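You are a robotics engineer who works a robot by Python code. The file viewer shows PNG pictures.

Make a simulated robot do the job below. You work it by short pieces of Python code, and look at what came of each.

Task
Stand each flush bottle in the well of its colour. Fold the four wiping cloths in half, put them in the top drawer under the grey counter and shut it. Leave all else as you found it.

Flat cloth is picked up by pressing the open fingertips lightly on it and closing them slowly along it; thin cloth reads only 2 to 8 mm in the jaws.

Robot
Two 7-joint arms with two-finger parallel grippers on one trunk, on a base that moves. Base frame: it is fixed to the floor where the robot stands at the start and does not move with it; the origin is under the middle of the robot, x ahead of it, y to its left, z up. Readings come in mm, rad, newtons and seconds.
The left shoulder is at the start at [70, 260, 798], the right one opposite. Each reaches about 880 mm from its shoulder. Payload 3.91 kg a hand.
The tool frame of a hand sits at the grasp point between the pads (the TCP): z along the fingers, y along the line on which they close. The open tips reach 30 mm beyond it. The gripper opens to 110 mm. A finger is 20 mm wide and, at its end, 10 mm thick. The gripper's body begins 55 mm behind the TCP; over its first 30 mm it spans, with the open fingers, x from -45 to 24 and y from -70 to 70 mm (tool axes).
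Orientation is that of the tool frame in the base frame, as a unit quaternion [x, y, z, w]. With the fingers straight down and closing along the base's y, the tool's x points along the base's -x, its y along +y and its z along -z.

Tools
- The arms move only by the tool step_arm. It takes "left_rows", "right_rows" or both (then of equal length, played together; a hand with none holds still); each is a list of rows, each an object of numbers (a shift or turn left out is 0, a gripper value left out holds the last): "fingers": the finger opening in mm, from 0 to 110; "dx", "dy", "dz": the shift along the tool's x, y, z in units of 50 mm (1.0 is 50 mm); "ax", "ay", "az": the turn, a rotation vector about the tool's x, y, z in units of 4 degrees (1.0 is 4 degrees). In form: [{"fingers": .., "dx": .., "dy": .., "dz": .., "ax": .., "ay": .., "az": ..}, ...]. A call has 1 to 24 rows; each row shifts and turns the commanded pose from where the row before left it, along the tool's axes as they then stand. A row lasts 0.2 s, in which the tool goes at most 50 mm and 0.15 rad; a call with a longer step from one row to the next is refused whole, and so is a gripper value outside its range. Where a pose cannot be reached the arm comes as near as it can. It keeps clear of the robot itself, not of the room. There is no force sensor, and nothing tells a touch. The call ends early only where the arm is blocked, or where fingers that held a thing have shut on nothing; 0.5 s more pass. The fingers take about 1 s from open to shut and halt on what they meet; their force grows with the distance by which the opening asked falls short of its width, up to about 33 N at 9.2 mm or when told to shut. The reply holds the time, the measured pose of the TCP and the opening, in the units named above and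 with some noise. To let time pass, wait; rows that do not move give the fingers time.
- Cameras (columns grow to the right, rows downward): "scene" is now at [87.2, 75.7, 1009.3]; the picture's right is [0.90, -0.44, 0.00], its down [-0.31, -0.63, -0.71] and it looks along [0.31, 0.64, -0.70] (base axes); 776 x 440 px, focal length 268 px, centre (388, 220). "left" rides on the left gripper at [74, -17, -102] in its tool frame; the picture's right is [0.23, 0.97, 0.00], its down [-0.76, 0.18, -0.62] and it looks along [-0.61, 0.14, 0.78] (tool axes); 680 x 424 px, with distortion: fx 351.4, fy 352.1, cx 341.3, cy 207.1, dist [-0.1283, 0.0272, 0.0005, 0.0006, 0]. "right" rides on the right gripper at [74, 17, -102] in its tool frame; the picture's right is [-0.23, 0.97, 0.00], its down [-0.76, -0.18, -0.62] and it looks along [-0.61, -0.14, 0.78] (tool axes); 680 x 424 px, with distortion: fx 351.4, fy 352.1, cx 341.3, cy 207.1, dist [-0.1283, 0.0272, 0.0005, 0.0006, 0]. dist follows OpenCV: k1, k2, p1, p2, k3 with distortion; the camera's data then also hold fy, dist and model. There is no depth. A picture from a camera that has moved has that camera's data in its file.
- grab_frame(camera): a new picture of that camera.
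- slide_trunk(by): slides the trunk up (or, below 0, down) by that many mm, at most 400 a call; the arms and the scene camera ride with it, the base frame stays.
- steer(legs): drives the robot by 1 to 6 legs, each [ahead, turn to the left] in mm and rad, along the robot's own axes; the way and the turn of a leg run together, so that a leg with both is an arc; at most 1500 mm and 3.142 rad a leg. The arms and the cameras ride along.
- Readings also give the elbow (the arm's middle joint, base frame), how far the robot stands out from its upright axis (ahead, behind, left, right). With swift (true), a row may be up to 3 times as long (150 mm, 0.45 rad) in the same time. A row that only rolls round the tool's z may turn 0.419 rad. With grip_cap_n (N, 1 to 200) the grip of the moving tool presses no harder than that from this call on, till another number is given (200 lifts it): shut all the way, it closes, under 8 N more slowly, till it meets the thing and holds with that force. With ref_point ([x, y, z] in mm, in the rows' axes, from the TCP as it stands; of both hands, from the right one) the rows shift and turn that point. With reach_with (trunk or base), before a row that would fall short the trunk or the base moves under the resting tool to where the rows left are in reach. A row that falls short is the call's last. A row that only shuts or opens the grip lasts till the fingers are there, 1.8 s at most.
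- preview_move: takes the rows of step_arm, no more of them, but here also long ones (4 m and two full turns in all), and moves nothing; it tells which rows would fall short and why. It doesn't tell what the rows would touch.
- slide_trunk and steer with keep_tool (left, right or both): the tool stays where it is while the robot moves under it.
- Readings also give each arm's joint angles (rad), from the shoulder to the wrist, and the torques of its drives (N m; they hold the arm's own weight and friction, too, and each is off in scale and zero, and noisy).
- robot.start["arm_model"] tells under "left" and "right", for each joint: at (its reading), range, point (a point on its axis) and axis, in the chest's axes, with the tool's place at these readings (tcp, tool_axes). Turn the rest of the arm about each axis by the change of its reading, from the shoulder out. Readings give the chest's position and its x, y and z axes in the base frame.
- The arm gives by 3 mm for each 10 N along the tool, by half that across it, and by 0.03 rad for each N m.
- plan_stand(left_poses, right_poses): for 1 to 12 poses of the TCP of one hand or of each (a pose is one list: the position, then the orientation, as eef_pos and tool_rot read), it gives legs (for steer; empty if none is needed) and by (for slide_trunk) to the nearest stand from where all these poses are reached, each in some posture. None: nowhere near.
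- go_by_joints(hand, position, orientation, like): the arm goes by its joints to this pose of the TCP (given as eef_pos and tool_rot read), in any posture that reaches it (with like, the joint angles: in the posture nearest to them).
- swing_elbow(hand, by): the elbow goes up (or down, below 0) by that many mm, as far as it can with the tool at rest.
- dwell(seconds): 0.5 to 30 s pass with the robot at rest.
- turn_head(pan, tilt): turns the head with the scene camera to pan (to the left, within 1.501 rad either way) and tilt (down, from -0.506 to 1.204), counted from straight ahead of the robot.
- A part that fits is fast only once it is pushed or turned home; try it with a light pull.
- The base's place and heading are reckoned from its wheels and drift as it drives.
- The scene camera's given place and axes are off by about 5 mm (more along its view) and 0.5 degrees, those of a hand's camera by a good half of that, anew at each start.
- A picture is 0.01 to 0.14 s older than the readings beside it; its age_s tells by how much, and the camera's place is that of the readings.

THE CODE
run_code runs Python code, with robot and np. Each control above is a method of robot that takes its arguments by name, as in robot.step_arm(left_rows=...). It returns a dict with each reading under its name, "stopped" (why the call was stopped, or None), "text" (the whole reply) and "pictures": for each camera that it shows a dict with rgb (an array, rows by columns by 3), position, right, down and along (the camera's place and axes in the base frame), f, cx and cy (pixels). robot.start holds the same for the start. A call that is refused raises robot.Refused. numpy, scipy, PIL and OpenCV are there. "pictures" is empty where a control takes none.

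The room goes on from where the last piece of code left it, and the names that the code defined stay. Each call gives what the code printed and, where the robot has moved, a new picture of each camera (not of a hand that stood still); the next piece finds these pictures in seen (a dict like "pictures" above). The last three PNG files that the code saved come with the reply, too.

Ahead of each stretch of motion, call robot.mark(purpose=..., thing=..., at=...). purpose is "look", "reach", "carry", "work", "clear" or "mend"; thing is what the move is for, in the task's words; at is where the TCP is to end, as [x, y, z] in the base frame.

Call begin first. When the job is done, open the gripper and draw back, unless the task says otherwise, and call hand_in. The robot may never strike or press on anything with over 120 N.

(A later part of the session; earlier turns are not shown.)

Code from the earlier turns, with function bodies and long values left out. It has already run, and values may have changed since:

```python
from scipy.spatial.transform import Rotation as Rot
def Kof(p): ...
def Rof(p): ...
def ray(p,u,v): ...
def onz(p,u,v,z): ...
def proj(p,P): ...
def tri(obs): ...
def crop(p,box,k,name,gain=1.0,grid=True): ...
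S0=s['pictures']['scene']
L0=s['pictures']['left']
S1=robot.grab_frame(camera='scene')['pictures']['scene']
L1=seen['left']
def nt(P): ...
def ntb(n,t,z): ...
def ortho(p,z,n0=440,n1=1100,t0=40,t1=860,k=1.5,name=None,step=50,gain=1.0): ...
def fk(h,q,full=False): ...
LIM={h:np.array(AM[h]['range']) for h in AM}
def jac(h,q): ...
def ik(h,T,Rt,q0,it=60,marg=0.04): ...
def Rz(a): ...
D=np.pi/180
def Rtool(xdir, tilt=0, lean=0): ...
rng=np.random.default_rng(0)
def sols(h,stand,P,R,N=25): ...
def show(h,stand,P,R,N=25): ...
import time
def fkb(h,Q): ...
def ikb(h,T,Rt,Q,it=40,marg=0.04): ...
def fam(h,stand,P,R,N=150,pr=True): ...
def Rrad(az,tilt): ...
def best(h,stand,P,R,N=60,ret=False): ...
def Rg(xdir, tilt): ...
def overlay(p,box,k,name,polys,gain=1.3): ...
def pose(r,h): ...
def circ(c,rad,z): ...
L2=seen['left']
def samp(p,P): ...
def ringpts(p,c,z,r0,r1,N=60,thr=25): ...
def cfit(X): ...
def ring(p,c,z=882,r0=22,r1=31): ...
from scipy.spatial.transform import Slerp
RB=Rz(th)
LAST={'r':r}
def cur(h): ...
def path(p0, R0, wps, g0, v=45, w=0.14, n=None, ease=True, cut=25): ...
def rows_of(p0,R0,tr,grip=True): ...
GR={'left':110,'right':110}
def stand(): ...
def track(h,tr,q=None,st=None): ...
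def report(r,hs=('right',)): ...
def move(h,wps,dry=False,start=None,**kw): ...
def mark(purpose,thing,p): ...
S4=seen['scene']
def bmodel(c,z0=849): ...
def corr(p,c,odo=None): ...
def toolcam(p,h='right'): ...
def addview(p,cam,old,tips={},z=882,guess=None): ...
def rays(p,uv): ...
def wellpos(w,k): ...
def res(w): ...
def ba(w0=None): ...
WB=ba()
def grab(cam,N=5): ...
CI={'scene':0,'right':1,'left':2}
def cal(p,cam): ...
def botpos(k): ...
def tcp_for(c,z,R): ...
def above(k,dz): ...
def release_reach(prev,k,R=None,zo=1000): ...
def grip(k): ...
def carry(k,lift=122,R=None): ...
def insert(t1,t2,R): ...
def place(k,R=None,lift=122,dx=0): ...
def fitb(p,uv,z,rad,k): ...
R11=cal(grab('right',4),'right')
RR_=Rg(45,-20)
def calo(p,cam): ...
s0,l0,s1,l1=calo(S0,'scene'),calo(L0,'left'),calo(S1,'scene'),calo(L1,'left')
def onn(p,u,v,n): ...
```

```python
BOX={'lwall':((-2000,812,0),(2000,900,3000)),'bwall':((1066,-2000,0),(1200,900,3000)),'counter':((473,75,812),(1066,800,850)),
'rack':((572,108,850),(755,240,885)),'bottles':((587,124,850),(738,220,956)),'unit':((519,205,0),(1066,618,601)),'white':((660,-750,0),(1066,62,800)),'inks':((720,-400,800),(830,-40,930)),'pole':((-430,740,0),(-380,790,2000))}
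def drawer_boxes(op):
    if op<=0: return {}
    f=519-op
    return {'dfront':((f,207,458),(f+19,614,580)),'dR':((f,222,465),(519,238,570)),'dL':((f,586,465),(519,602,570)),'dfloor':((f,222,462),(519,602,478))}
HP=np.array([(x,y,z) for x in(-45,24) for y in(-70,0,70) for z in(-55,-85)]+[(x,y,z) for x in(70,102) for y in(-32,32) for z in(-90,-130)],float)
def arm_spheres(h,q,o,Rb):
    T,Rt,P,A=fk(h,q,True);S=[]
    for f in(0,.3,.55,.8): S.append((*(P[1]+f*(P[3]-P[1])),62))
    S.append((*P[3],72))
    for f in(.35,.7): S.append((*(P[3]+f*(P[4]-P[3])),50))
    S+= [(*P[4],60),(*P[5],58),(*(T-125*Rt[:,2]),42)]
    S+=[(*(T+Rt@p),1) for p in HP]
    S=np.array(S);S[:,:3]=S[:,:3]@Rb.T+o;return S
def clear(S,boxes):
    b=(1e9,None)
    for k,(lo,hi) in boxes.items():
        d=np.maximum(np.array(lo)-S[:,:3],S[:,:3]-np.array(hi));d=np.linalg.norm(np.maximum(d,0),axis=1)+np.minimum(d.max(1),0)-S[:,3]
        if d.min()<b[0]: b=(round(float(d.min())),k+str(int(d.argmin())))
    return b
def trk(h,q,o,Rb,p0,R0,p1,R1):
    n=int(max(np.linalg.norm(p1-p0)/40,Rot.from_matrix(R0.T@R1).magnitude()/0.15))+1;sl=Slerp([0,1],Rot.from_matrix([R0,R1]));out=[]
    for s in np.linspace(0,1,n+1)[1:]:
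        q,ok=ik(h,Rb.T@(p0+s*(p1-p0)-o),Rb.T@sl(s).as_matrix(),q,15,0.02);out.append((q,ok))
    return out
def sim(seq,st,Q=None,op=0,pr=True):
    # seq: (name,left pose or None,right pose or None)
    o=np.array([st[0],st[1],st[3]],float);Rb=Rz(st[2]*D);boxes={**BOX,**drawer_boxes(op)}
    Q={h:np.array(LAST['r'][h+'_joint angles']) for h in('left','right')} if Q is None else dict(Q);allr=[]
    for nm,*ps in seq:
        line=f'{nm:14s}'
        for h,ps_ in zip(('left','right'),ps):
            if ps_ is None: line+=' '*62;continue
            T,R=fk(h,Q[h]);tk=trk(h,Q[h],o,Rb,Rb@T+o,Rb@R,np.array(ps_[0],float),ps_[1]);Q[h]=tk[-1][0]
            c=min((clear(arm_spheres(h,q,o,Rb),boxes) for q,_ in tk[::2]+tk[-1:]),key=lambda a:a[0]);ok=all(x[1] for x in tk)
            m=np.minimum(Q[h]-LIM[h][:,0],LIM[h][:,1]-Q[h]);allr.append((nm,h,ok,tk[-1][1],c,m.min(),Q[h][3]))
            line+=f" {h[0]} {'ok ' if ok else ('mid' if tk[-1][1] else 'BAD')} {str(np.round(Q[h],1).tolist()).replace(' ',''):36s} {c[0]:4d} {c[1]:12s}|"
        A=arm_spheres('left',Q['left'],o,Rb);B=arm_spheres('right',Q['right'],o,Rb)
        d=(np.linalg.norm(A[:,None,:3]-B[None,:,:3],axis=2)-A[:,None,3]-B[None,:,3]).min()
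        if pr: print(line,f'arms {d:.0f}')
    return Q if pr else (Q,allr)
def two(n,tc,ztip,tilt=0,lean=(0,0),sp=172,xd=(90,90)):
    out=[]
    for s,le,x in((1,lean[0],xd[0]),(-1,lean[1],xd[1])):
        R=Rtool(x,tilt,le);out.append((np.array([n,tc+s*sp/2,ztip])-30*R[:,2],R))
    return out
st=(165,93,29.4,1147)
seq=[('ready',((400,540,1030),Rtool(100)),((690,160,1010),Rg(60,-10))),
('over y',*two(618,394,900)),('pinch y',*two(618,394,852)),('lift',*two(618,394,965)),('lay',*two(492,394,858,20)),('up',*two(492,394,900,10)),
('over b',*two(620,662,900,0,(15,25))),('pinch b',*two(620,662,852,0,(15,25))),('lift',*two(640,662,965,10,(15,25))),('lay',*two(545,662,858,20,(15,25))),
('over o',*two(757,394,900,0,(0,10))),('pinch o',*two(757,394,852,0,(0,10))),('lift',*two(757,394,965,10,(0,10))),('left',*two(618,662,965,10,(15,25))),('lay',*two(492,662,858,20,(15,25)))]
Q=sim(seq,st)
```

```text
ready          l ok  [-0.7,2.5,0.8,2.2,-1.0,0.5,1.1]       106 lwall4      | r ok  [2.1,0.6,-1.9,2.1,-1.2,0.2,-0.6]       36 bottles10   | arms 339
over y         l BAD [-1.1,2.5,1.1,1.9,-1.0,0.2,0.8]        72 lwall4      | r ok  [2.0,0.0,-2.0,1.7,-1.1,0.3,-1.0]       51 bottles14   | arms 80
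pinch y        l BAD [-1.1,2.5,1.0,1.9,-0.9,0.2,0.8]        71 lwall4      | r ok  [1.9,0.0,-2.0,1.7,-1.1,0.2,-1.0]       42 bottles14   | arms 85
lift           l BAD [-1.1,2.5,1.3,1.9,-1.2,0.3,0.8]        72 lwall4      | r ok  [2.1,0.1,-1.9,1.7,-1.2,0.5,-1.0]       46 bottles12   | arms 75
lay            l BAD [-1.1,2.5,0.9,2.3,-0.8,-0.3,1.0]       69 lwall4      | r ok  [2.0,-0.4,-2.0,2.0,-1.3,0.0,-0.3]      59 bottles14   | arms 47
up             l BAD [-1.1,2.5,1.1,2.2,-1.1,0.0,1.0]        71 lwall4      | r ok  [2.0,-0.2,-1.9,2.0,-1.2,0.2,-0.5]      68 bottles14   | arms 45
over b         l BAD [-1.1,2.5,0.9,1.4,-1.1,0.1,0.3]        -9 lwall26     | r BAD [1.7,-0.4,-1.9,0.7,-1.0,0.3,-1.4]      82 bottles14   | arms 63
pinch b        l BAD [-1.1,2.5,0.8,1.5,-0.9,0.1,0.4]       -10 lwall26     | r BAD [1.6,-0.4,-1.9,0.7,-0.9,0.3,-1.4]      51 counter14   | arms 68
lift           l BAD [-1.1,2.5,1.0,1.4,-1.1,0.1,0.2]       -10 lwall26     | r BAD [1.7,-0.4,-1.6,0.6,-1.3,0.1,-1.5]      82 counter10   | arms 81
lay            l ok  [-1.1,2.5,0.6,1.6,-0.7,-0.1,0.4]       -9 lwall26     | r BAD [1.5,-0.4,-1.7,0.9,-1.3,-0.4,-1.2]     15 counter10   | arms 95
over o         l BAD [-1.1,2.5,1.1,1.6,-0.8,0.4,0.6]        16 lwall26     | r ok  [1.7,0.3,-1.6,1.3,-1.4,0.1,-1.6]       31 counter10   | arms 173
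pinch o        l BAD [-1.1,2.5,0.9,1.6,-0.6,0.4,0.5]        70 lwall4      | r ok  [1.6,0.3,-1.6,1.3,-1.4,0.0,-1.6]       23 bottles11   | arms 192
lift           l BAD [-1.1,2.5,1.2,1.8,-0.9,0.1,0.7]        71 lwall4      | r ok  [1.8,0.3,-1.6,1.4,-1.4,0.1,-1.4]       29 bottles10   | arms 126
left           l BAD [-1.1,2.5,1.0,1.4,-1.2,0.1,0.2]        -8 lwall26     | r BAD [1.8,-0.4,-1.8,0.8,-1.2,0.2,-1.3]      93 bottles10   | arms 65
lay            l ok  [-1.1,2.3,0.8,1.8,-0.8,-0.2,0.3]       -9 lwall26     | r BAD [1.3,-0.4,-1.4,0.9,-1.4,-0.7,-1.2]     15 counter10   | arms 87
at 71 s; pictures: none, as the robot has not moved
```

```python
o,Rb=stand();q0=np.array(LAST['r']['left_joint angles'])
for P,R in [((400,520,1000),Rtool(95)),((450,500,1000),Rtool(95)),((560,480,960),Rtool(90))]:
    m,q1,el=best('left',st,P,R,N=100,ret=True);print(P,m,np.round(q1,2).tolist(),el)
    for s_ in np.linspace(0,1,7):
        q=q0+s_*(q1-q0);T,Rt=fk('left',q);print('   ',Rb@T+o,(Rb@Rt)[:,2],clear(arm_spheres('left',q,o,Rb),BOX))
```

```text
(400, 520, 1000) 0.2294112559739223 [2.21, 0.68, -2.01, 2.28, -1.24, 0.36, 1.13] [ 218.4  668.1 1323.3]
    [ 215.2  602.5 1092.8] [-0. -0. -1.] (113, 'lwall4')
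    [ 205.3  611.8 1051.1] [ 0.2 -0.2 -1. ] (89, 'lwall4')
    [ 241.7  591.4 1007. ] [ 0.3 -0.4 -0.9] (57, 'lwall4')
    [302.1 549.5 983.1] [ 0.3 -0.5 -0.8] (25, 'lwall4')
    [355.1 504.4 977.5] [ 0.2 -0.5 -0.8] (7, 'lwall4')
    [386.7 486.  979.9] [ 0.1 -0.4 -0.9] (20, 'lwall4')
    [ 400.6  519.3 1000.3] [ 0. -0. -1.] (72, 'lwall4')
(450, 500, 1000) 0.37156210020744984 [2.24, 0.51, -2.13, 2.14, -1.09, 0.39, 1.14] [ 262.6  630.3 1349.1]
    [ 215.2  602.5 1092.8] [-0. -0. -1.] (113, 'lwall4')
    [ 214.8  610.9 1048.6] [ 0.2 -0.2 -0.9] (84, 'lwall4')
    [ 264.8  586.3 1005.2] [ 0.4 -0.4 -0.8] (49, 'lwall4')
    [337.2 534.7 985.4] [ 0.3 -0.6 -0.7] (17, 'lwall4')
    [396.2 478.  981.8] [ 0.2 -0.6 -0.8] (8, 'lwall4')
    [430.5 455.3 980.4] [ 0.  -0.4 -0.9] (36, 'lwall4')
    [ 450.6  499.3 1000.3] [ 0. -0. -1.] (110, 'lwall4')
(560, 480, 960) 0.39121684930138745 [2.07, 0.26, -2.14, 1.73, -1.07, 0.41, 0.92] [ 355.   581.2 1310.3]
    [ 215.2  602.5 1092.8] [-0. -0. -1.] (113, 'lwall4')
    [ 227.4  620.3 1044.8] [ 0.3 -0.3 -0.9] (76, 'lwall4')
    [291.6 601.8 992.4] [ 0.4 -0.5 -0.8] (39, 'lwall4')
    [383.4 545.  961.7] [ 0.3 -0.7 -0.7] (14, 'lwall4')
    [462.  473.1 948.5] [ 0.2 -0.7 -0.7] (19, 'lwall4')
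    [514.4 436.9 938.6] [ 0.  -0.5 -0.9] (66, 'lwall4')
    [560.5 479.1 960.3] [ 0. -0. -1.] (159, 'lwall4')
at 71 s; pictures: none, as the robot has not moved
```

```python
p0,R0=cur('right');tg=np.array([560,240,1020.])
mark('clear','red flush bottle',tg)
r=robot.step_arm(right_rows=[{'fingers':48}]);GR['right']=48;LAST['r']=r
move('right',[([p0[0],p0[1],1020],R0,48),(tg,Rtool(40),44)],v=42,cut=22)
R13=cal(grab('right',4),'right');S5=cal(grab('scene',4),'scene')
crop(R13,(0,0,680,320),2.3,'a.png',1.6);crop(S5,(365,220,465,335),9,'b.png',1.2)
```

```text
right t=73.6 [ 559.4  240.2 1020.9] grip 44.8 q [2.14, 0.18, -1.8, 2.05, -1.2, 0.44, 0.13] elbow [ 653.4   23.4 1344. ]
  err [-0.6  0.2  0.9] 0.002
at 74 s; pictures: scene, right, a.png, b.png
```

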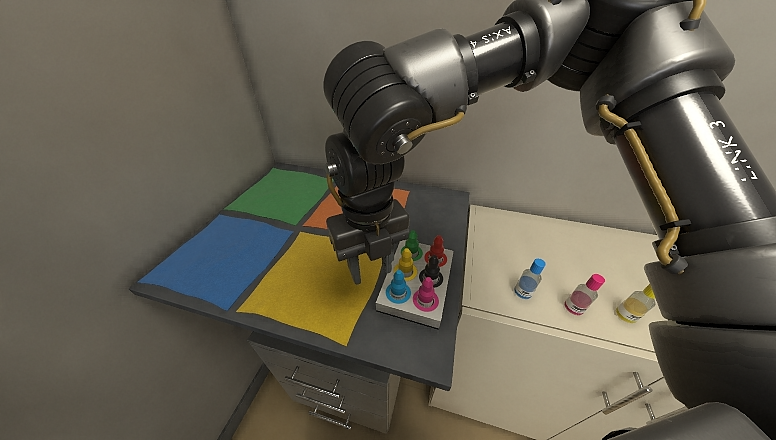

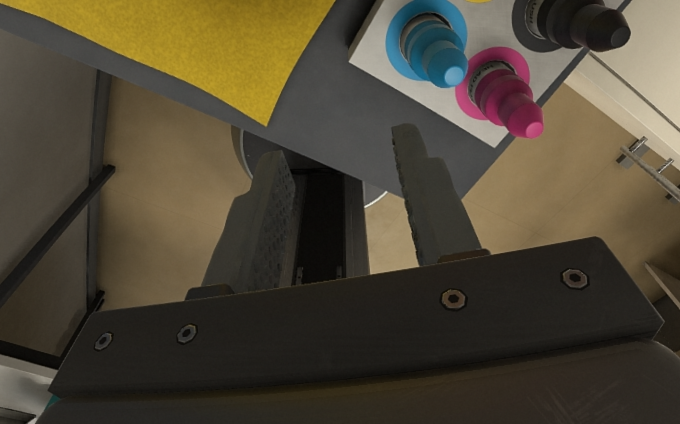

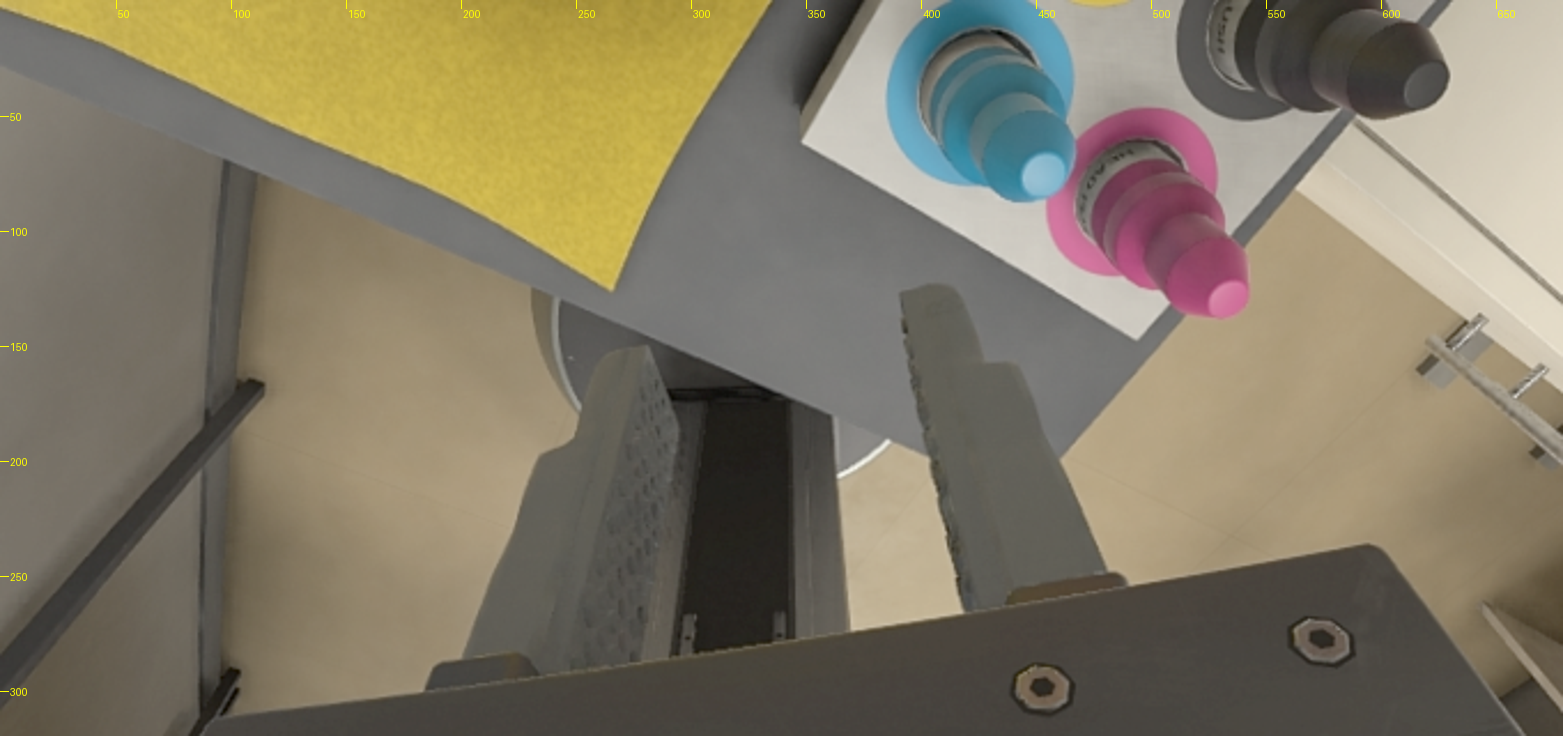

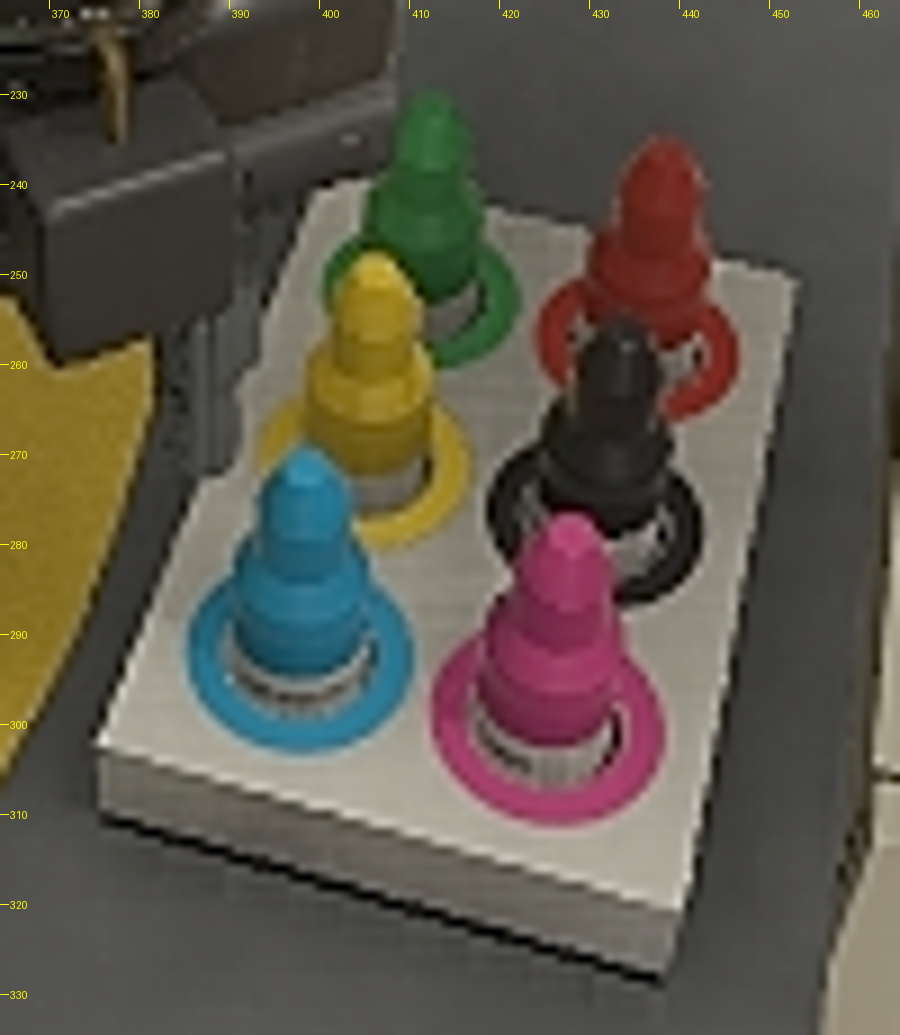

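```python
o,Rb=stand()
def rob(P): P=nt(P);x=Rb.T@(P-o);x[2]=P[2];return x
for z in(100,150,200,250,300):
    print(z,[round(float(np.linalg.norm(rob(onz(R13,*q,z))[:2]))) for q in[(241,133),(241,152),(251,177),(365,206),(386,191)]],[rob(onz(R13,*q,z))[:2] for q in[(292,172),(307,173),(342,170)]])
def onx(p,u,v,x):
    o_,d=ray(p,u,v);a=rob(o_);d=Rb.T@RB.T@d;return a+d*(x-a[0])/d[0]
for x in(-60,-30,0,30,60):
    print(x,[onx(R13,*q,x)[1:] for q in[(306,176),(298,283),(343,176),(345,277),(362,182),(369,272),(300,268)]])
crop(R13,(220,110,400,300),6,'a.png',2.4)
```

```text
100 [280, 304, 332, 348, 326] [array([-164.9,  132.4]), array([-171.4,   80.7]), array([-164.4,  -41. ])]
150 [263, 281, 301, 309, 293] [array([-132.7,  122.7]), array([-138.9,   73.5]), array([-132.3,  -42.2])]
200 [249, 260, 271, 271, 261] [array([-100.5,  112.9]), array([-106.4,   66.3]), array([-100.1,  -43.5])]
250 [238, 241, 243, 234, 232] [array([-68.3, 103.2]), array([-73.9,  59.1]), array([-67.9, -44.7])]
300 [230, 226, 218, 199, 204] [array([-36.1,  93.4]), array([-41.3,  51.9]), array([-35.7, -46. ])]
-60 [array([ 57.7, 286.6]), array([ 44., 671.]), array([-47.8, 293.6]), array([-50.4, 658.4]), array([-99.9, 326.3]), array([-99.6, 647.1]), array([ 43.4, 631.2])]
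-30 [array([ 51. , 331.9]), array([ 38. , 695.4]), array([-48.8, 338.5]), array([-51.3, 683.5]), array([-98.1, 369.5]), array([-97.8, 672.9]), array([ 37.5, 657.8])]
0 [array([ 44.2, 377.2]), array([ 32. , 719.8]), array([-49.8, 383.4]), array([-52.2, 708.6]), array([-96.2, 412.6]), array([-96. , 698.6]), array([ 31.5, 684.4])]
30 [array([ 37.5, 422.5]), array([ 26. , 744.2]), array([-50.8, 428.3]), array([-53. , 733.7]), array([-94.4, 455.8]), array([-94.2, 724.3]), array([ 25.5, 711. ])]
60 [array([ 30.8, 467.8]), array([ 20. , 768.7]), array([-51.8, 473.2]), array([-53.9, 758.8]), array([-92.6, 498.9]), array([-92.4, 750. ]), array([ 19.6, 737.6])]
at 74 s; pictures: a.png
```

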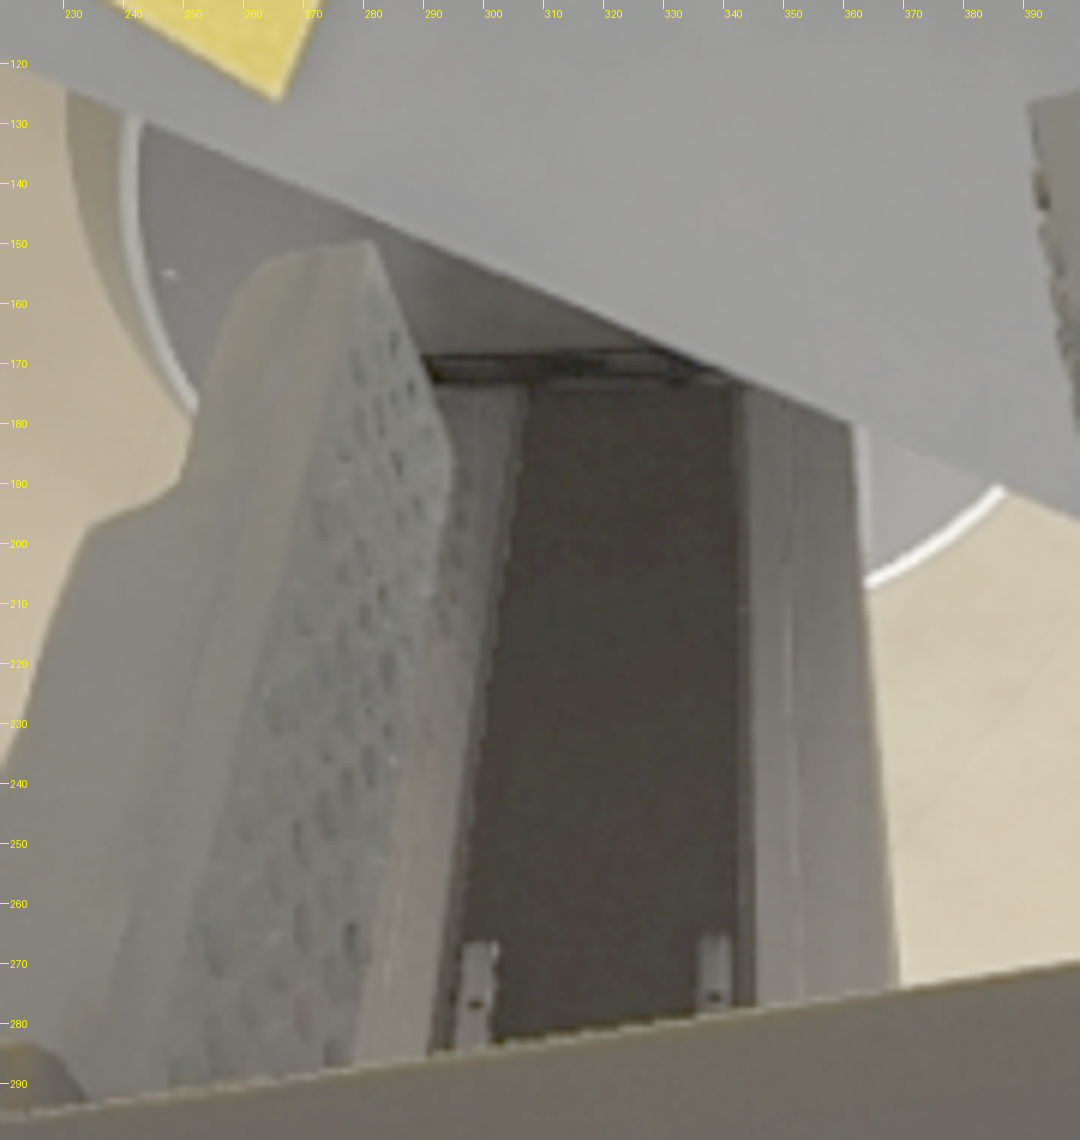

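```python
def clearb(h,Q,o,Rb,boxes):
    T,Rt,P,A=fkb(h,Q);S=[];rad=[]
    for f in(0,.3,.55,.8): S.append(P[:,1]+f*(P[:,3]-P[:,1]));rad.append(62)
    S.append(P[:,3]);rad.append(72)
    for f in(.35,.7): S.append(P[:,3]+f*(P[:,4]-P[:,3]));rad.append(50)
    S+=[P[:,4],P[:,5],T-125*Rt[:,:,2]];rad+=[60,58,42]
    for p in HP: S.append(T+Rt@p);rad.append(1)
    S=np.einsum('nij,nkj->nki',Rb,np.stack(S,1))+o[:,None];rad=np.array(rad);c=np.full(len(Q),1e9)
    for k,(lo,hi) in boxes.items():
        d=np.maximum(np.array(lo)-S,S-np.array(hi));d=np.linalg.norm(np.maximum(d,0),axis=2)+np.minimum(d.max(2),0)-rad
        c=np.minimum(c,d.min(1))
    return c
def score(h,stands,tip,Rs,K=6,op=0):
    st_=np.array(stands,float);S_=len(st_);M=len(Rs)
    o=np.repeat(st_[:,[0,1,3]],M*K,0);Rb=Rot.from_euler('z',np.repeat(st_[:,2],M*K)[:,None]*D).as_matrix()
    R=np.tile(np.repeat(np.array(Rs),K,0),(S_,1,1));T=np.array(tip,float)-30*R[:,:,2]
    Tl=np.einsum('nji,nj->ni',Rb,T-o);Rl=Rb.transpose(0,2,1)@R
    zl=1.0 if tip[2]>700 else 0.6
    sd=np.array([1.9*zl,0.2,-1.9,1.4,-0.9,0.2,1.1 if h=='left' else -1.0])+rng.normal(size=(len(T),7))*[.3,.3,.45,.4,.3,.4,.4]
    Q,ok,PP=ikb(h,Tl,Rl,sd,it=14,marg=0.06);ok&=(Q[:,2]<0)&(Q[:,0]>0.2)
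    m=np.minimum(Q-LIM[h][:,0],LIM[h][:,1]-Q);m[:,3]=np.minimum(m[:,3],Q[:,3]-0.3);m=m.min(1)
    c=clearb(h,Q,o,Rb,{**BOX,**drawer_boxes(op)})
    s_=np.where(ok,np.minimum(m/0.2,c/30),-9).reshape(S_,M*K)
    return s_.max(1),s_.argmax(1)//K
stands=[(n,t,hd,1130) for n in(110,150,185) for t in(100,150,200,250) for hd in(15,25,35,45)]
t0=time.time()
def LR(tilts,leans): return [Rtool(90,a,b) for a in tilts for b in leans]
PO={'Ly480':('left',(480,480,852),LR([0],[-15,0,15])),'Ry480':('right',(480,308,852),LR([0],[-15,0,15])),
'Lo781':('left',(781,480,852),LR([0],[-15,0,15])),'Ro781':('right',(781,308,852),LR([0],[0,15])),
'Lb620':('left',(620,738,852),LR([0],[22,32])),'Rb620':('right',(620,572,852),LR([0],[15,30])),
'Lb540':('left',(540,738,852),LR([0],[22,32])),'Rb540':('right',(540,572,852),LR([0],[15,30]))}
SC={k:score(h,stands,tip,Rs)[0] for k,(h,tip,Rs) in PO.items()}
print(time.time()-t0);print(' '*22,' '.join(SC))
for i,s_ in enumerate(stands): print(f'{str(s_):22s}',' '.join(f'{SC[k][i]:5.1f}' for k in SC))
```

```text
0.7158951759338379
                       Ly480 Ry480 Lo781 Ro781 Lb620 Rb620 Lb540 Rb540
(110, 100, 15, 1130)     1.8   1.3  -9.0   0.5   0.9  -9.0   0.8  -9.0
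(110, 100, 25, 1130)     2.2   1.4  -9.0   0.5   0.8  -9.0   0.8  -9.0
(110, 100, 35, 1130)     2.4   1.9  -9.0   1.3  -9.0   1.6   0.9   1.5
(110, 100, 45, 1130)     2.2   1.8  -9.0   1.2  -9.0   1.8   0.3   1.7
(110, 150, 15, 1130)     1.7   1.3  -9.0   0.5   0.8  -9.0   0.8  -9.0
(110, 150, 25, 1130)     1.8   1.9  -9.0   1.1   0.6   1.0   0.9   1.0
(110, 150, 35, 1130)     2.2   1.7  -9.0   1.3  -9.0   1.7   1.0   1.7
(110, 150, 45, 1130)     2.0   1.5  -9.0   1.4  -9.0   2.4   0.8   2.2
(110, 200, 15, 1130)     1.7   1.7  -9.0   0.6   0.8   0.4   0.4   0.5
(110, 200, 25, 1130)     2.2   1.7  -9.0   1.4   0.9   1.7   0.8   1.7
(110, 200, 35, 1130)     1.9   1.8  -9.0   1.4   0.5   2.1   1.0   1.8
(110, 200, 45, 1130)     1.8   0.9  -9.0   1.4   0.3   2.4   0.8   2.4
(110, 250, 15, 1130)     1.9   1.8  -9.0   1.3   0.8   1.3   0.5   1.3
(110, 250, 25, 1130)     1.6   1.7  -9.0   1.4   0.8   1.7   0.9   1.7
(110, 250, 35, 1130)     1.5   1.0  -9.0   1.4   0.6   2.4   1.0   2.4
(110, 250, 45, 1130)     1.5  -9.0  -9.0   1.0  -9.0   2.4   0.6   2.4
(150, 100, 15, 1130)     1.3   1.3  -9.0   0.5   0.9  -9.0   0.8  -9.0
(150, 100, 25, 1130)     1.8   1.3  -9.0   1.3   1.1  -9.0   0.8  -9.0
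(150, 100, 35, 1130)     2.5   1.8  -9.0   1.3   0.9   1.6   1.1   1.4
(150, 100, 45, 1130)     2.6   1.5  -9.0   1.2  -9.0   1.8   1.1   1.7
(150, 150, 15, 1130)     1.0   1.3   1.1   0.5   0.8  -9.0   0.8  -9.0
(150, 150, 25, 1130)     1.9   1.5  -9.0   1.4   0.9   1.1   0.8   0.9
(150, 150, 35, 1130)     2.3   1.4  -9.0   1.4   0.8   1.7   0.9   1.7
(150, 150, 45, 1130)     2.4   1.6  -9.0   1.3  -9.0   2.2   1.0   2.1
(150, 200, 15, 1130)     1.0   1.4   1.6   1.4   0.8   0.6   0.6   0.5
(150, 200, 25, 1130)     1.9   1.3  -9.0   1.4   0.8   1.7   0.8   1.6
(150, 200, 35, 1130)     2.1   1.5  -9.0   1.4   1.0   2.0   0.8   1.7
(150, 200, 45, 1130)     2.0   0.6  -9.0   1.4  -0.4   2.0   1.0   2.4
(150, 250, 15, 1130)     1.2   1.3   1.7   1.4   0.6   1.3   0.4   1.2
(150, 250, 25, 1130)     1.8   1.5  -9.0   1.4   0.8   1.7   0.9   1.7
(150, 250, 35, 1130)     1.7   0.6  -9.0   1.4   0.9   2.4   1.0   2.2
(150, 250, 45, 1130)     1.5  -9.0  -9.0   1.3  -9.0   2.4   0.8   2.4
(185, 100, 15, 1130)     1.0   0.9   1.6   0.5   0.8  -9.0   0.8  -9.0
(185, 100, 25, 1130)     1.5   1.3  -9.0   1.4   0.7  -9.0   0.8  -9.0
(185, 100, 35, 1130)     2.0   1.5  -9.0   1.3   1.1   1.5   1.1   1.2
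(185, 100, 45, 1130)     2.3   1.6  -9.0   1.4  -9.0   1.8   1.3   1.7
(185, 150, 15, 1130)     0.6   1.3   1.7   1.0   0.8  -9.0   0.6  -9.0
(185, 150, 25, 1130)     1.3   1.3   0.4   1.4   0.9   1.0   0.8   0.7
(185, 150, 35, 1130)     2.1   1.3  -9.0   1.4   1.0   1.7   0.8   1.7
(185, 150, 45, 1130)     2.5   1.4  -9.0   1.4   0.6   2.4   1.2   1.9
(185, 200, 15, 1130)     0.3   1.1   2.0   1.4   0.6   0.5   0.5   0.3
(185, 200, 25, 1130)     1.2   1.0   0.9   1.4   0.8   1.7   0.6   1.3
(185, 200, 35, 1130)     2.0   1.3  -9.0   1.4   0.8   1.9   1.0   1.7
(185, 200, 45, 1130)     1.7   0.5  -9.0   0.8   0.6   2.2   1.2   2.3
(185, 250, 15, 1130)     0.6   1.0   2.3   1.4   0.7   1.3   0.3   0.9
(185, 250, 25, 1130)     1.4   1.2   0.7   1.4   0.8   1.7   0.6   1.7
(185, 250, 35, 1130)     1.9   0.4  -9.0   1.4   1.0   2.4   1.0   1.9
(185, 250, 45, 1130)     1.5  -9.0  -9.0   0.6   0.6   2.3   1.0   2.2
at 74 s; pictures: none, as the robot has not moved
```

```python
stands=[(n,t,hd,zc) for zc in(1130,1000) for n in(30,80,130,180) for t in(50,120,190) for hd in(15,27,40)]
PO={'L395':('left',(395,498,880),LR([-15,0],[0,15])),'R395':('right',(395,326,880),LR([-15,0],[0,15])),
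'Ld330':('left',(330,498,620),LR([-15,0],[0,15])),'Rd330':('right',(330,326,620),LR([-15,0],[0,15])),
'Ld420':('left',(420,498,490),LR([0,15],[0,15])),'Rd420':('right',(420,326,490),LR([0,15],[0,15])),
'L618':('left',(618,480,852),LR([0],[-15,0,15])),'R618':('right',(618,308,852),LR([0],[0,15])),
'Lb540':('left',(540,725,852),LR([0],[20,30])),'Rb540':('right',(540,572,852),LR([0],[15,30]))}
SC={k:score(h,stands,tip,Rs,K=10,op=300)[0] for k,(h,tip,Rs) in PO.items()}
print(' '*22,' '.join(f'{k:5s}' for k in SC))
for i,s_ in enumerate(stands): print(f'{str(s_):22s}',' '.join(f'{SC[k][i]:5.1f}' for k in SC))
```

```text
L395  R395  Ld330 Rd330 Ld420 Rd420 L618  R618  Lb540 Rb540
(30, 50, 15, 1130)       1.4   1.0   2.6   0.5   1.7   0.3   1.4   0.5   1.1  -9.0
(30, 50, 27, 1130)       1.8   2.3   2.3   1.4   1.7   0.6  -9.0   1.1  -9.0  -9.0
(30, 50, 40, 1130)       1.8   2.7   2.3   1.5   1.7   0.9  -9.0   1.4  -9.0   1.4
(30, 120, 15, 1130)      1.8   1.9   1.8   1.2   1.7   0.6   2.0   0.5   1.0  -9.0
(30, 120, 27, 1130)      2.0   2.6   2.3   1.3   1.7   0.7  -9.0   1.4   1.0   0.7
(30, 120, 40, 1130)      2.2   2.4   2.3   1.2   1.7   0.5  -9.0   1.4  -9.0   1.7
(30, 190, 15, 1130)      1.6   2.6   1.5   1.4   1.5   0.6   2.2   1.4   1.0  -9.0
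(30, 190, 27, 1130)      2.3   2.5   1.9   1.3   1.7   0.4   0.8   1.4   1.0   1.7
(30, 190, 40, 1130)      1.8   1.3   2.1   1.2   1.3  -0.0  -9.0   1.4  -9.0   2.4
(80, 50, 15, 1130)       1.5   0.9   2.5   0.4   1.7   0.3   1.6   0.5   1.0  -9.0
(80, 50, 27, 1130)       1.6   2.1   2.3   0.9   1.7   0.3   1.2   1.4   1.2  -9.0
(80, 50, 40, 1130)       1.7   2.3   2.4   1.0   1.7   0.4  -9.0   1.4  -9.0   1.5
(80, 120, 15, 1130)      1.6   1.7   1.5   0.8   1.7   0.3   2.1   0.9   1.0  -9.0
(80, 120, 27, 1130)      2.0   2.2   2.0   0.9   1.7   0.2   1.8   1.4   1.0   0.8
(80, 120, 40, 1130)      2.1   2.0   1.7   1.2   1.7   0.2  -9.0   1.4   0.9   1.7
(80, 190, 15, 1130)      1.6   2.1   1.2   0.7   1.5   0.2   2.4   1.4   1.0   0.3
(80, 190, 27, 1130)      2.0   2.0   1.3   0.8   1.7  -0.0   1.9   1.4   1.0   1.7
(80, 190, 40, 1130)      2.2   0.8   1.9   1.5   1.7  -0.5  -9.0   1.4   1.0   2.3
(130, 50, 15, 1130)      1.0   0.6   2.1  -0.1   1.7   0.1   2.0   0.5   1.0  -9.0
(130, 50, 27, 1130)      1.6   1.6   2.3   0.4   1.7  -0.6   1.9   1.4   1.0  -9.0
(130, 50, 40, 1130)      2.0   2.1   2.3   0.5   1.7  -0.2   0.6   1.4   1.2   1.4
(130, 120, 15, 1130)     1.0   1.4   1.2   0.3   1.7  -0.7   2.2   1.0   0.9  -9.0
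(130, 120, 27, 1130)     1.7   1.8   1.6   0.3   1.7  -0.7   2.3   1.4   1.1   0.8
(130, 120, 40, 1130)     1.9   1.7   2.2   0.8   1.7  -0.1   0.9   1.4   1.1   1.7
(130, 190, 15, 1130)     0.7   1.6   1.0   0.3   1.0  -0.9   2.0   1.4   0.6   0.4
(130, 190, 27, 1130)     1.8   1.5   1.2   0.3   1.3  -0.6   2.4   1.4   1.0   1.7
(130, 190, 40, 1130)     1.9   0.5   1.4   1.1   1.7  -1.1   0.7   1.4   1.2   2.2
(180, 50, 15, 1130)      0.8  -9.0   1.6  -9.0   1.7  -0.2   2.0   0.5   0.9  -9.0
(180, 50, 27, 1130)      1.4   1.2   2.2  -0.7   1.7  -1.1   1.9   1.4   1.0  -9.0
(180, 50, 40, 1130)      1.9   1.8   2.2   0.3   1.7  -1.1   1.9   1.4   1.3   1.1
(180, 120, 15, 1130)    -9.0   1.0   0.8  -0.8   1.7  -1.3   2.2   1.0   0.8  -9.0
(180, 120, 27, 1130)     1.2   1.5   1.1  -0.5   1.5  -1.4   2.3   1.4   1.0   0.6
(180, 120, 40, 1130)     1.7   1.5   1.8   0.6   1.7  -1.0   1.9   1.4   1.0   1.7
(180, 190, 15, 1130)    -9.0   1.1   0.8  -1.4   1.2  -0.9   1.9   1.4   0.5  -9.0
(180, 190, 27, 1130)     0.9   1.2   0.7  -0.9   1.2  -1.4   2.3   1.4   0.9   1.5
(180, 190, 40, 1130)     2.0   0.3   1.2   0.6   1.7  -1.1   1.6   1.3   1.2   1.9
(30, 50, 15, 1000)       0.9   1.1   1.7   0.7   1.4  -0.5   0.5   0.5   0.5  -9.0
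(30, 50, 27, 1000)       1.6   2.3   1.9   1.0   1.7   0.3  -9.0   0.8  -9.0  -9.0
(30, 50, 40, 1000)       1.7   2.7   1.9   1.3   1.7   0.6  -9.0   0.8  -9.0   1.3
(30, 120, 15, 1000)      1.6   2.0   1.3   1.0   1.1   0.0   1.4   0.5   0.5  -9.0
(30, 120, 27, 1000)      1.8   2.6   1.9   1.0   1.4   0.3  -9.0   1.4   0.5   0.6
(30, 120, 40, 1000)      2.1   2.6   1.8   1.2   1.7  -0.3  -9.0   1.4  -9.0   1.7
(30, 190, 15, 1000)      1.7   2.6   1.1   0.9   1.1   0.2   1.8   1.4   0.7  -9.0
(30, 190, 27, 1000)      2.2   2.1   1.9   1.2   1.3  -0.3   0.3   1.4   0.7   1.7
(30, 190, 40, 1000)      1.8   1.5   1.9   1.0   1.3  -0.3  -9.0   1.3  -9.0   2.2
(80, 50, 15, 1000)       1.1   1.0   1.1   0.4   1.3  -0.7   1.4   0.5   0.6  -9.0
(80, 50, 27, 1000)       1.3   2.2   1.9   0.5   1.5  -0.8   0.7   1.2   0.7  -9.0
(80, 50, 40, 1000)       1.7   2.5   2.1   1.1   1.7   0.0  -9.0   1.4  -9.0   1.4
(80, 120, 15, 1000)      1.2   1.9   0.9   0.5   0.9  -0.6   1.6   0.7   0.5  -9.0
(80, 120, 27, 1000)      2.1   2.4   1.5   0.4   1.1  -0.7   1.5   1.4   0.7   0.8
(80, 120, 40, 1000)      2.2   2.2   1.9   1.1   1.5   0.3  -9.0   1.4   0.3   1.7
(80, 190, 15, 1000)      1.6   2.2   0.9   0.6   0.9  -0.5   1.7   1.4   0.7   0.4
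(80, 190, 27, 1000)      1.9   2.1   1.2   0.9   1.1  -0.4   1.7   1.4   0.9   1.7
(80, 190, 40, 1000)      2.3   1.0   1.8   0.9   1.3  -1.1  -9.0   1.4   0.7   2.3
(130, 50, 15, 1000)      0.6   0.8   0.9  -9.0   1.2   0.3   1.3   0.5   0.5  -9.0
(130, 50, 27, 1000)      1.4   1.9   1.3  -1.0   1.4  -1.3   1.5   1.3   0.8  -9.0
(130, 50, 40, 1000)      1.8   2.3   1.9   0.4   1.7  -0.9  -9.0   1.4   0.9   1.3
(130, 120, 15, 1000)     1.2   1.7   0.7  -0.6   0.9  -0.1   1.8   1.0   0.6  -9.0
(130, 120, 27, 1000)     1.3   2.0   0.9   0.3   0.9  -1.4   2.0   1.4   0.9   0.7
(130, 120, 40, 1000)     2.4   1.9   1.7   0.9   1.2  -0.7   0.8   1.4   1.0   1.7
(130, 190, 15, 1000)     0.9   1.7   0.4   0.1   0.8  -0.6   2.2   1.4   0.7   0.4
(130, 190, 27, 1000)     1.9   1.7   0.9   0.3   0.7  -1.5   2.3   1.4   0.9   1.7
(130, 190, 40, 1000)     2.1   0.7   1.3   0.8   1.1  -1.4   0.7   1.4   1.0   2.1
(180, 50, 15, 1000)      0.4   0.6   0.6  -9.0   1.2   0.4   1.7   0.5   0.3  -9.0
(180, 50, 27, 1000)      1.1   1.5   0.9  -2.1   1.2  -1.8   1.7   1.3   0.8  -9.0
(180, 50, 40, 1000)      1.8   2.0   1.6  -0.4   1.6  -1.6   1.6   1.4   0.8   1.1
(180, 120, 15, 1000)     0.4   1.3  -9.0  -2.2   0.6  -2.1   1.9   1.1   0.4  -9.0
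(180, 120, 27, 1000)     1.4   1.6   0.8  -0.1   0.9  -2.0   2.2   1.4   0.8   0.6
(180, 120, 40, 1000)     2.0   1.7   0.9  -0.0   1.0  -1.8   1.8   1.4   1.0   1.7
(180, 190, 15, 1000)    -9.0   1.4  -9.0  -1.7   0.1  -1.3   2.0   1.4   0.5  -9.0
(180, 190, 27, 1000)     1.1   1.4   0.5   0.3   0.7   0.6   2.4   1.4   1.0   1.5
(180, 190, 40, 1000)     2.2   0.5   0.9   0.8   0.9  -1.5   1.6   1.3   1.0   1.9
at 74 s; pictures: none, as the robot has not moved
```

```python
def foldseq(nm,n0,tc,lean,sp,tl=15,drag=None,leand=None):
    s=[]
    if drag: s+=[(nm+' drag0',*two(drag,tc,880,20,leand or lean,sp)),(nm+' drag0',*two(drag,tc,852,20,leand or lean,sp)),(nm+' drag1',*two(drag-140,tc,852,5,lean,sp))]
    s+=[(nm+' over',*two(n0,tc,880,0,lean,sp)),(nm+' pinch',*two(n0,tc,852,0,lean,sp)),(nm+' lift',*two(n0+15,tc,975,8,lean,sp)),(nm+' lay',*two(n0-108,tc,860,tl,lean,sp)),(nm+' off',*two(n0-125,tc,890,tl,lean,sp))]
    return s
def runF(F,pr=True):
    m,ql,el=best('left',F,(560,480,960),Rtool(90),N=100,ret=True);m,qr,el=best('right',F,(600,308,980),Rtool(90),N=100,ret=True)
    seq=foldseq('y',618,394,(0,0),168)+foldseq('o',757,394,(0,5),168,drag=797)+foldseq('b',621,655,(25,25),160,tl=10)+foldseq('g',760,655,(25,30),160,drag=800)
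    return sim(seq,F,{'left':ql,'right':qr},pr=pr)
Q=runF((178,215,25,1130))
```

```text
y over         l ok  [2.0,0.0,-2.2,1.7,-1.0,0.4,1.2]       109 lwall4      | r ok  [2.0,0.2,-2.1,2.1,-1.0,0.2,-0.9]       45 bottles12   | arms 31
y pinch        l ok  [2.0,0.0,-2.2,1.7,-0.9,0.3,1.2]        86 counter16   | r ok  [2.0,0.2,-2.1,2.1,-1.0,0.2,-0.9]       44 bottles12   | arms 31
y lift         l ok  [2.2,0.1,-2.1,1.8,-1.0,0.4,1.2]       114 counter16   | r ok  [2.3,0.2,-2.0,2.1,-1.1,0.4,-0.9]       45 bottles12   | arms 31
y lay          l ok  [2.1,0.2,-2.1,2.4,-0.9,-0.2,1.6]       77 lwall4      | r ok  [2.1,-0.2,-2.0,2.4,-1.1,-0.0,-0.2]     54 bottles14   | arms 31
y off          l ok  [2.1,0.2,-2.1,2.4,-0.9,-0.2,1.7]       77 lwall4      | r ok  [2.2,-0.2,-1.9,2.4,-1.1,0.1,-0.2]      73 bottles14   | arms 31
o drag0        l ok  [1.9,-0.1,-2.2,1.2,-0.8,0.3,1.0]       76 lwall4      | r ok  [2.0,0.3,-2.2,1.8,-1.0,-0.1,-1.2]      37 bottles11   | arms 40
o drag0        l ok  [1.8,-0.1,-2.2,1.2,-0.8,0.2,1.0]       57 counter16   | r ok  [2.0,0.3,-2.2,1.8,-1.0,-0.1,-1.2]      27 rack10      | arms 40
o drag1        l ok  [1.9,0.0,-2.1,1.6,-1.0,0.3,1.1]        63 counter16   | r ok  [2.0,0.3,-2.1,2.1,-1.0,0.0,-1.0]       31 rack10      | arms 41
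o over         l ok  [1.9,-0.3,-2.4,0.8,-1.0,0.8,0.8]       91 counter16   | r ok  [2.0,0.3,-2.1,1.7,-1.0,0.3,-1.4]       36 bottles11   | arms 41
o pinch        l ok  [1.8,-0.3,-2.4,0.8,-1.0,0.8,0.8]       86 counter16   | r ok  [1.9,0.3,-2.2,1.7,-1.0,0.3,-1.4]       35 bottles11   | arms 42
o lift         l ok  [2.0,-0.2,-2.3,0.9,-1.0,0.7,0.8]      114 counter16   | r ok  [2.2,0.3,-2.1,1.7,-1.1,0.4,-1.3]       37 bottles10   | arms 41
o lay          l ok  [1.9,0.1,-2.1,1.8,-1.0,-0.0,1.2]       73 counter10   | r ok  [2.0,0.2,-2.1,2.2,-1.1,-0.1,-0.8]      35 bottles14   | arms 40
o off          l ok  [2.0,0.2,-2.0,1.9,-1.0,0.0,1.3]        83 lwall4      | r ok  [2.1,0.2,-2.0,2.2,-1.1,-0.1,-0.7]      39 bottles12   | arms 40
b over         l ok  [2.0,0.2,-2.4,1.5,-1.2,0.2,0.8]        34 lwall26     | r ok  [1.8,-0.1,-1.9,1.4,-0.8,0.1,-1.1]      71 bottles12   | arms -5
b pinch        l ok  [1.9,0.2,-2.4,1.5,-1.2,0.1,0.8]        34 lwall26     | r ok  [1.8,-0.1,-2.0,1.4,-0.8,0.1,-1.1]      59 counter10   | arms -5
b lift         l ok  [2.2,0.3,-2.3,1.6,-1.2,0.2,0.7]        32 lwall26     | r ok  [2.0,-0.1,-1.9,1.5,-0.9,0.2,-1.0]      87 counter10   | arms -10
b lay          l ok  [2.1,0.5,-2.4,2.1,-1.1,-0.3,1.1]      -10 lwall4      | r ok  [1.9,-0.3,-1.9,1.7,-1.0,-0.2,-0.7]     66 counter12   | arms -11
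b off          l ok  [2.2,0.5,-2.4,2.2,-1.2,-0.2,1.1]      -13 lwall4      | r ok  [1.9,-0.3,-1.9,1.7,-1.0,-0.2,-0.6]     96 counter12   | arms -11
g drag0        l ok  [1.8,0.0,-2.4,0.9,-0.9,0.1,0.5]        -5 lwall4      | r ok  [1.8,-0.1,-2.1,1.2,-0.7,-0.0,-1.2]     55 counter10   | arms -2
g drag0        l ok  [1.8,0.0,-2.4,0.9,-0.9,0.1,0.5]        27 lwall26     | r ok  [1.8,-0.1,-2.1,1.1,-0.7,-0.1,-1.3]     27 counter10   | arms -2
g drag1        l ok  [1.9,0.2,-2.3,1.4,-1.2,0.1,0.7]        28 lwall26     | r ok  [1.8,-0.1,-2.0,1.4,-0.7,-0.0,-1.1]     32 counter10   | arms 5
g over         l BAD [1.7,-0.2,-2.5,0.5,-1.3,0.6,0.3]       33 lwall26     | r ok  [1.8,-0.0,-2.1,1.1,-0.7,0.4,-1.4]      58 counter10   | arms -7
g pinch        l BAD [1.5,-0.3,-2.5,0.1,-1.4,0.6,0.0]       43 lwall28     | r ok  [1.7,-0.1,-2.1,1.0,-0.6,0.3,-1.4]      52 counter10   | arms -6
g lift         l ok  [1.8,-0.2,-2.5,0.3,-1.3,0.6,0.1]       32 lwall26     | r ok  [1.9,-0.0,-2.0,1.1,-0.8,0.3,-1.3]      81 counter10   | arms -7
g lay          l BAD [1.6,-0.1,-1.7,0.1,-1.4,-0.2,-0.3]      0 lwall26     | r ok  [1.8,-0.1,-2.0,1.5,-0.8,-0.2,-0.9]     42 counter10   | arms 29
g off          l BAD [1.6,-0.1,-1.4,0.1,-1.4,-0.5,-0.4]    -12 lwall26     | r ok  [1.9,-0.1,-2.0,1.6,-0.9,-0.2,-0.9]     72 counter10   | arms 36
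at 74 s; pictures: none, as the robot has not moved
```

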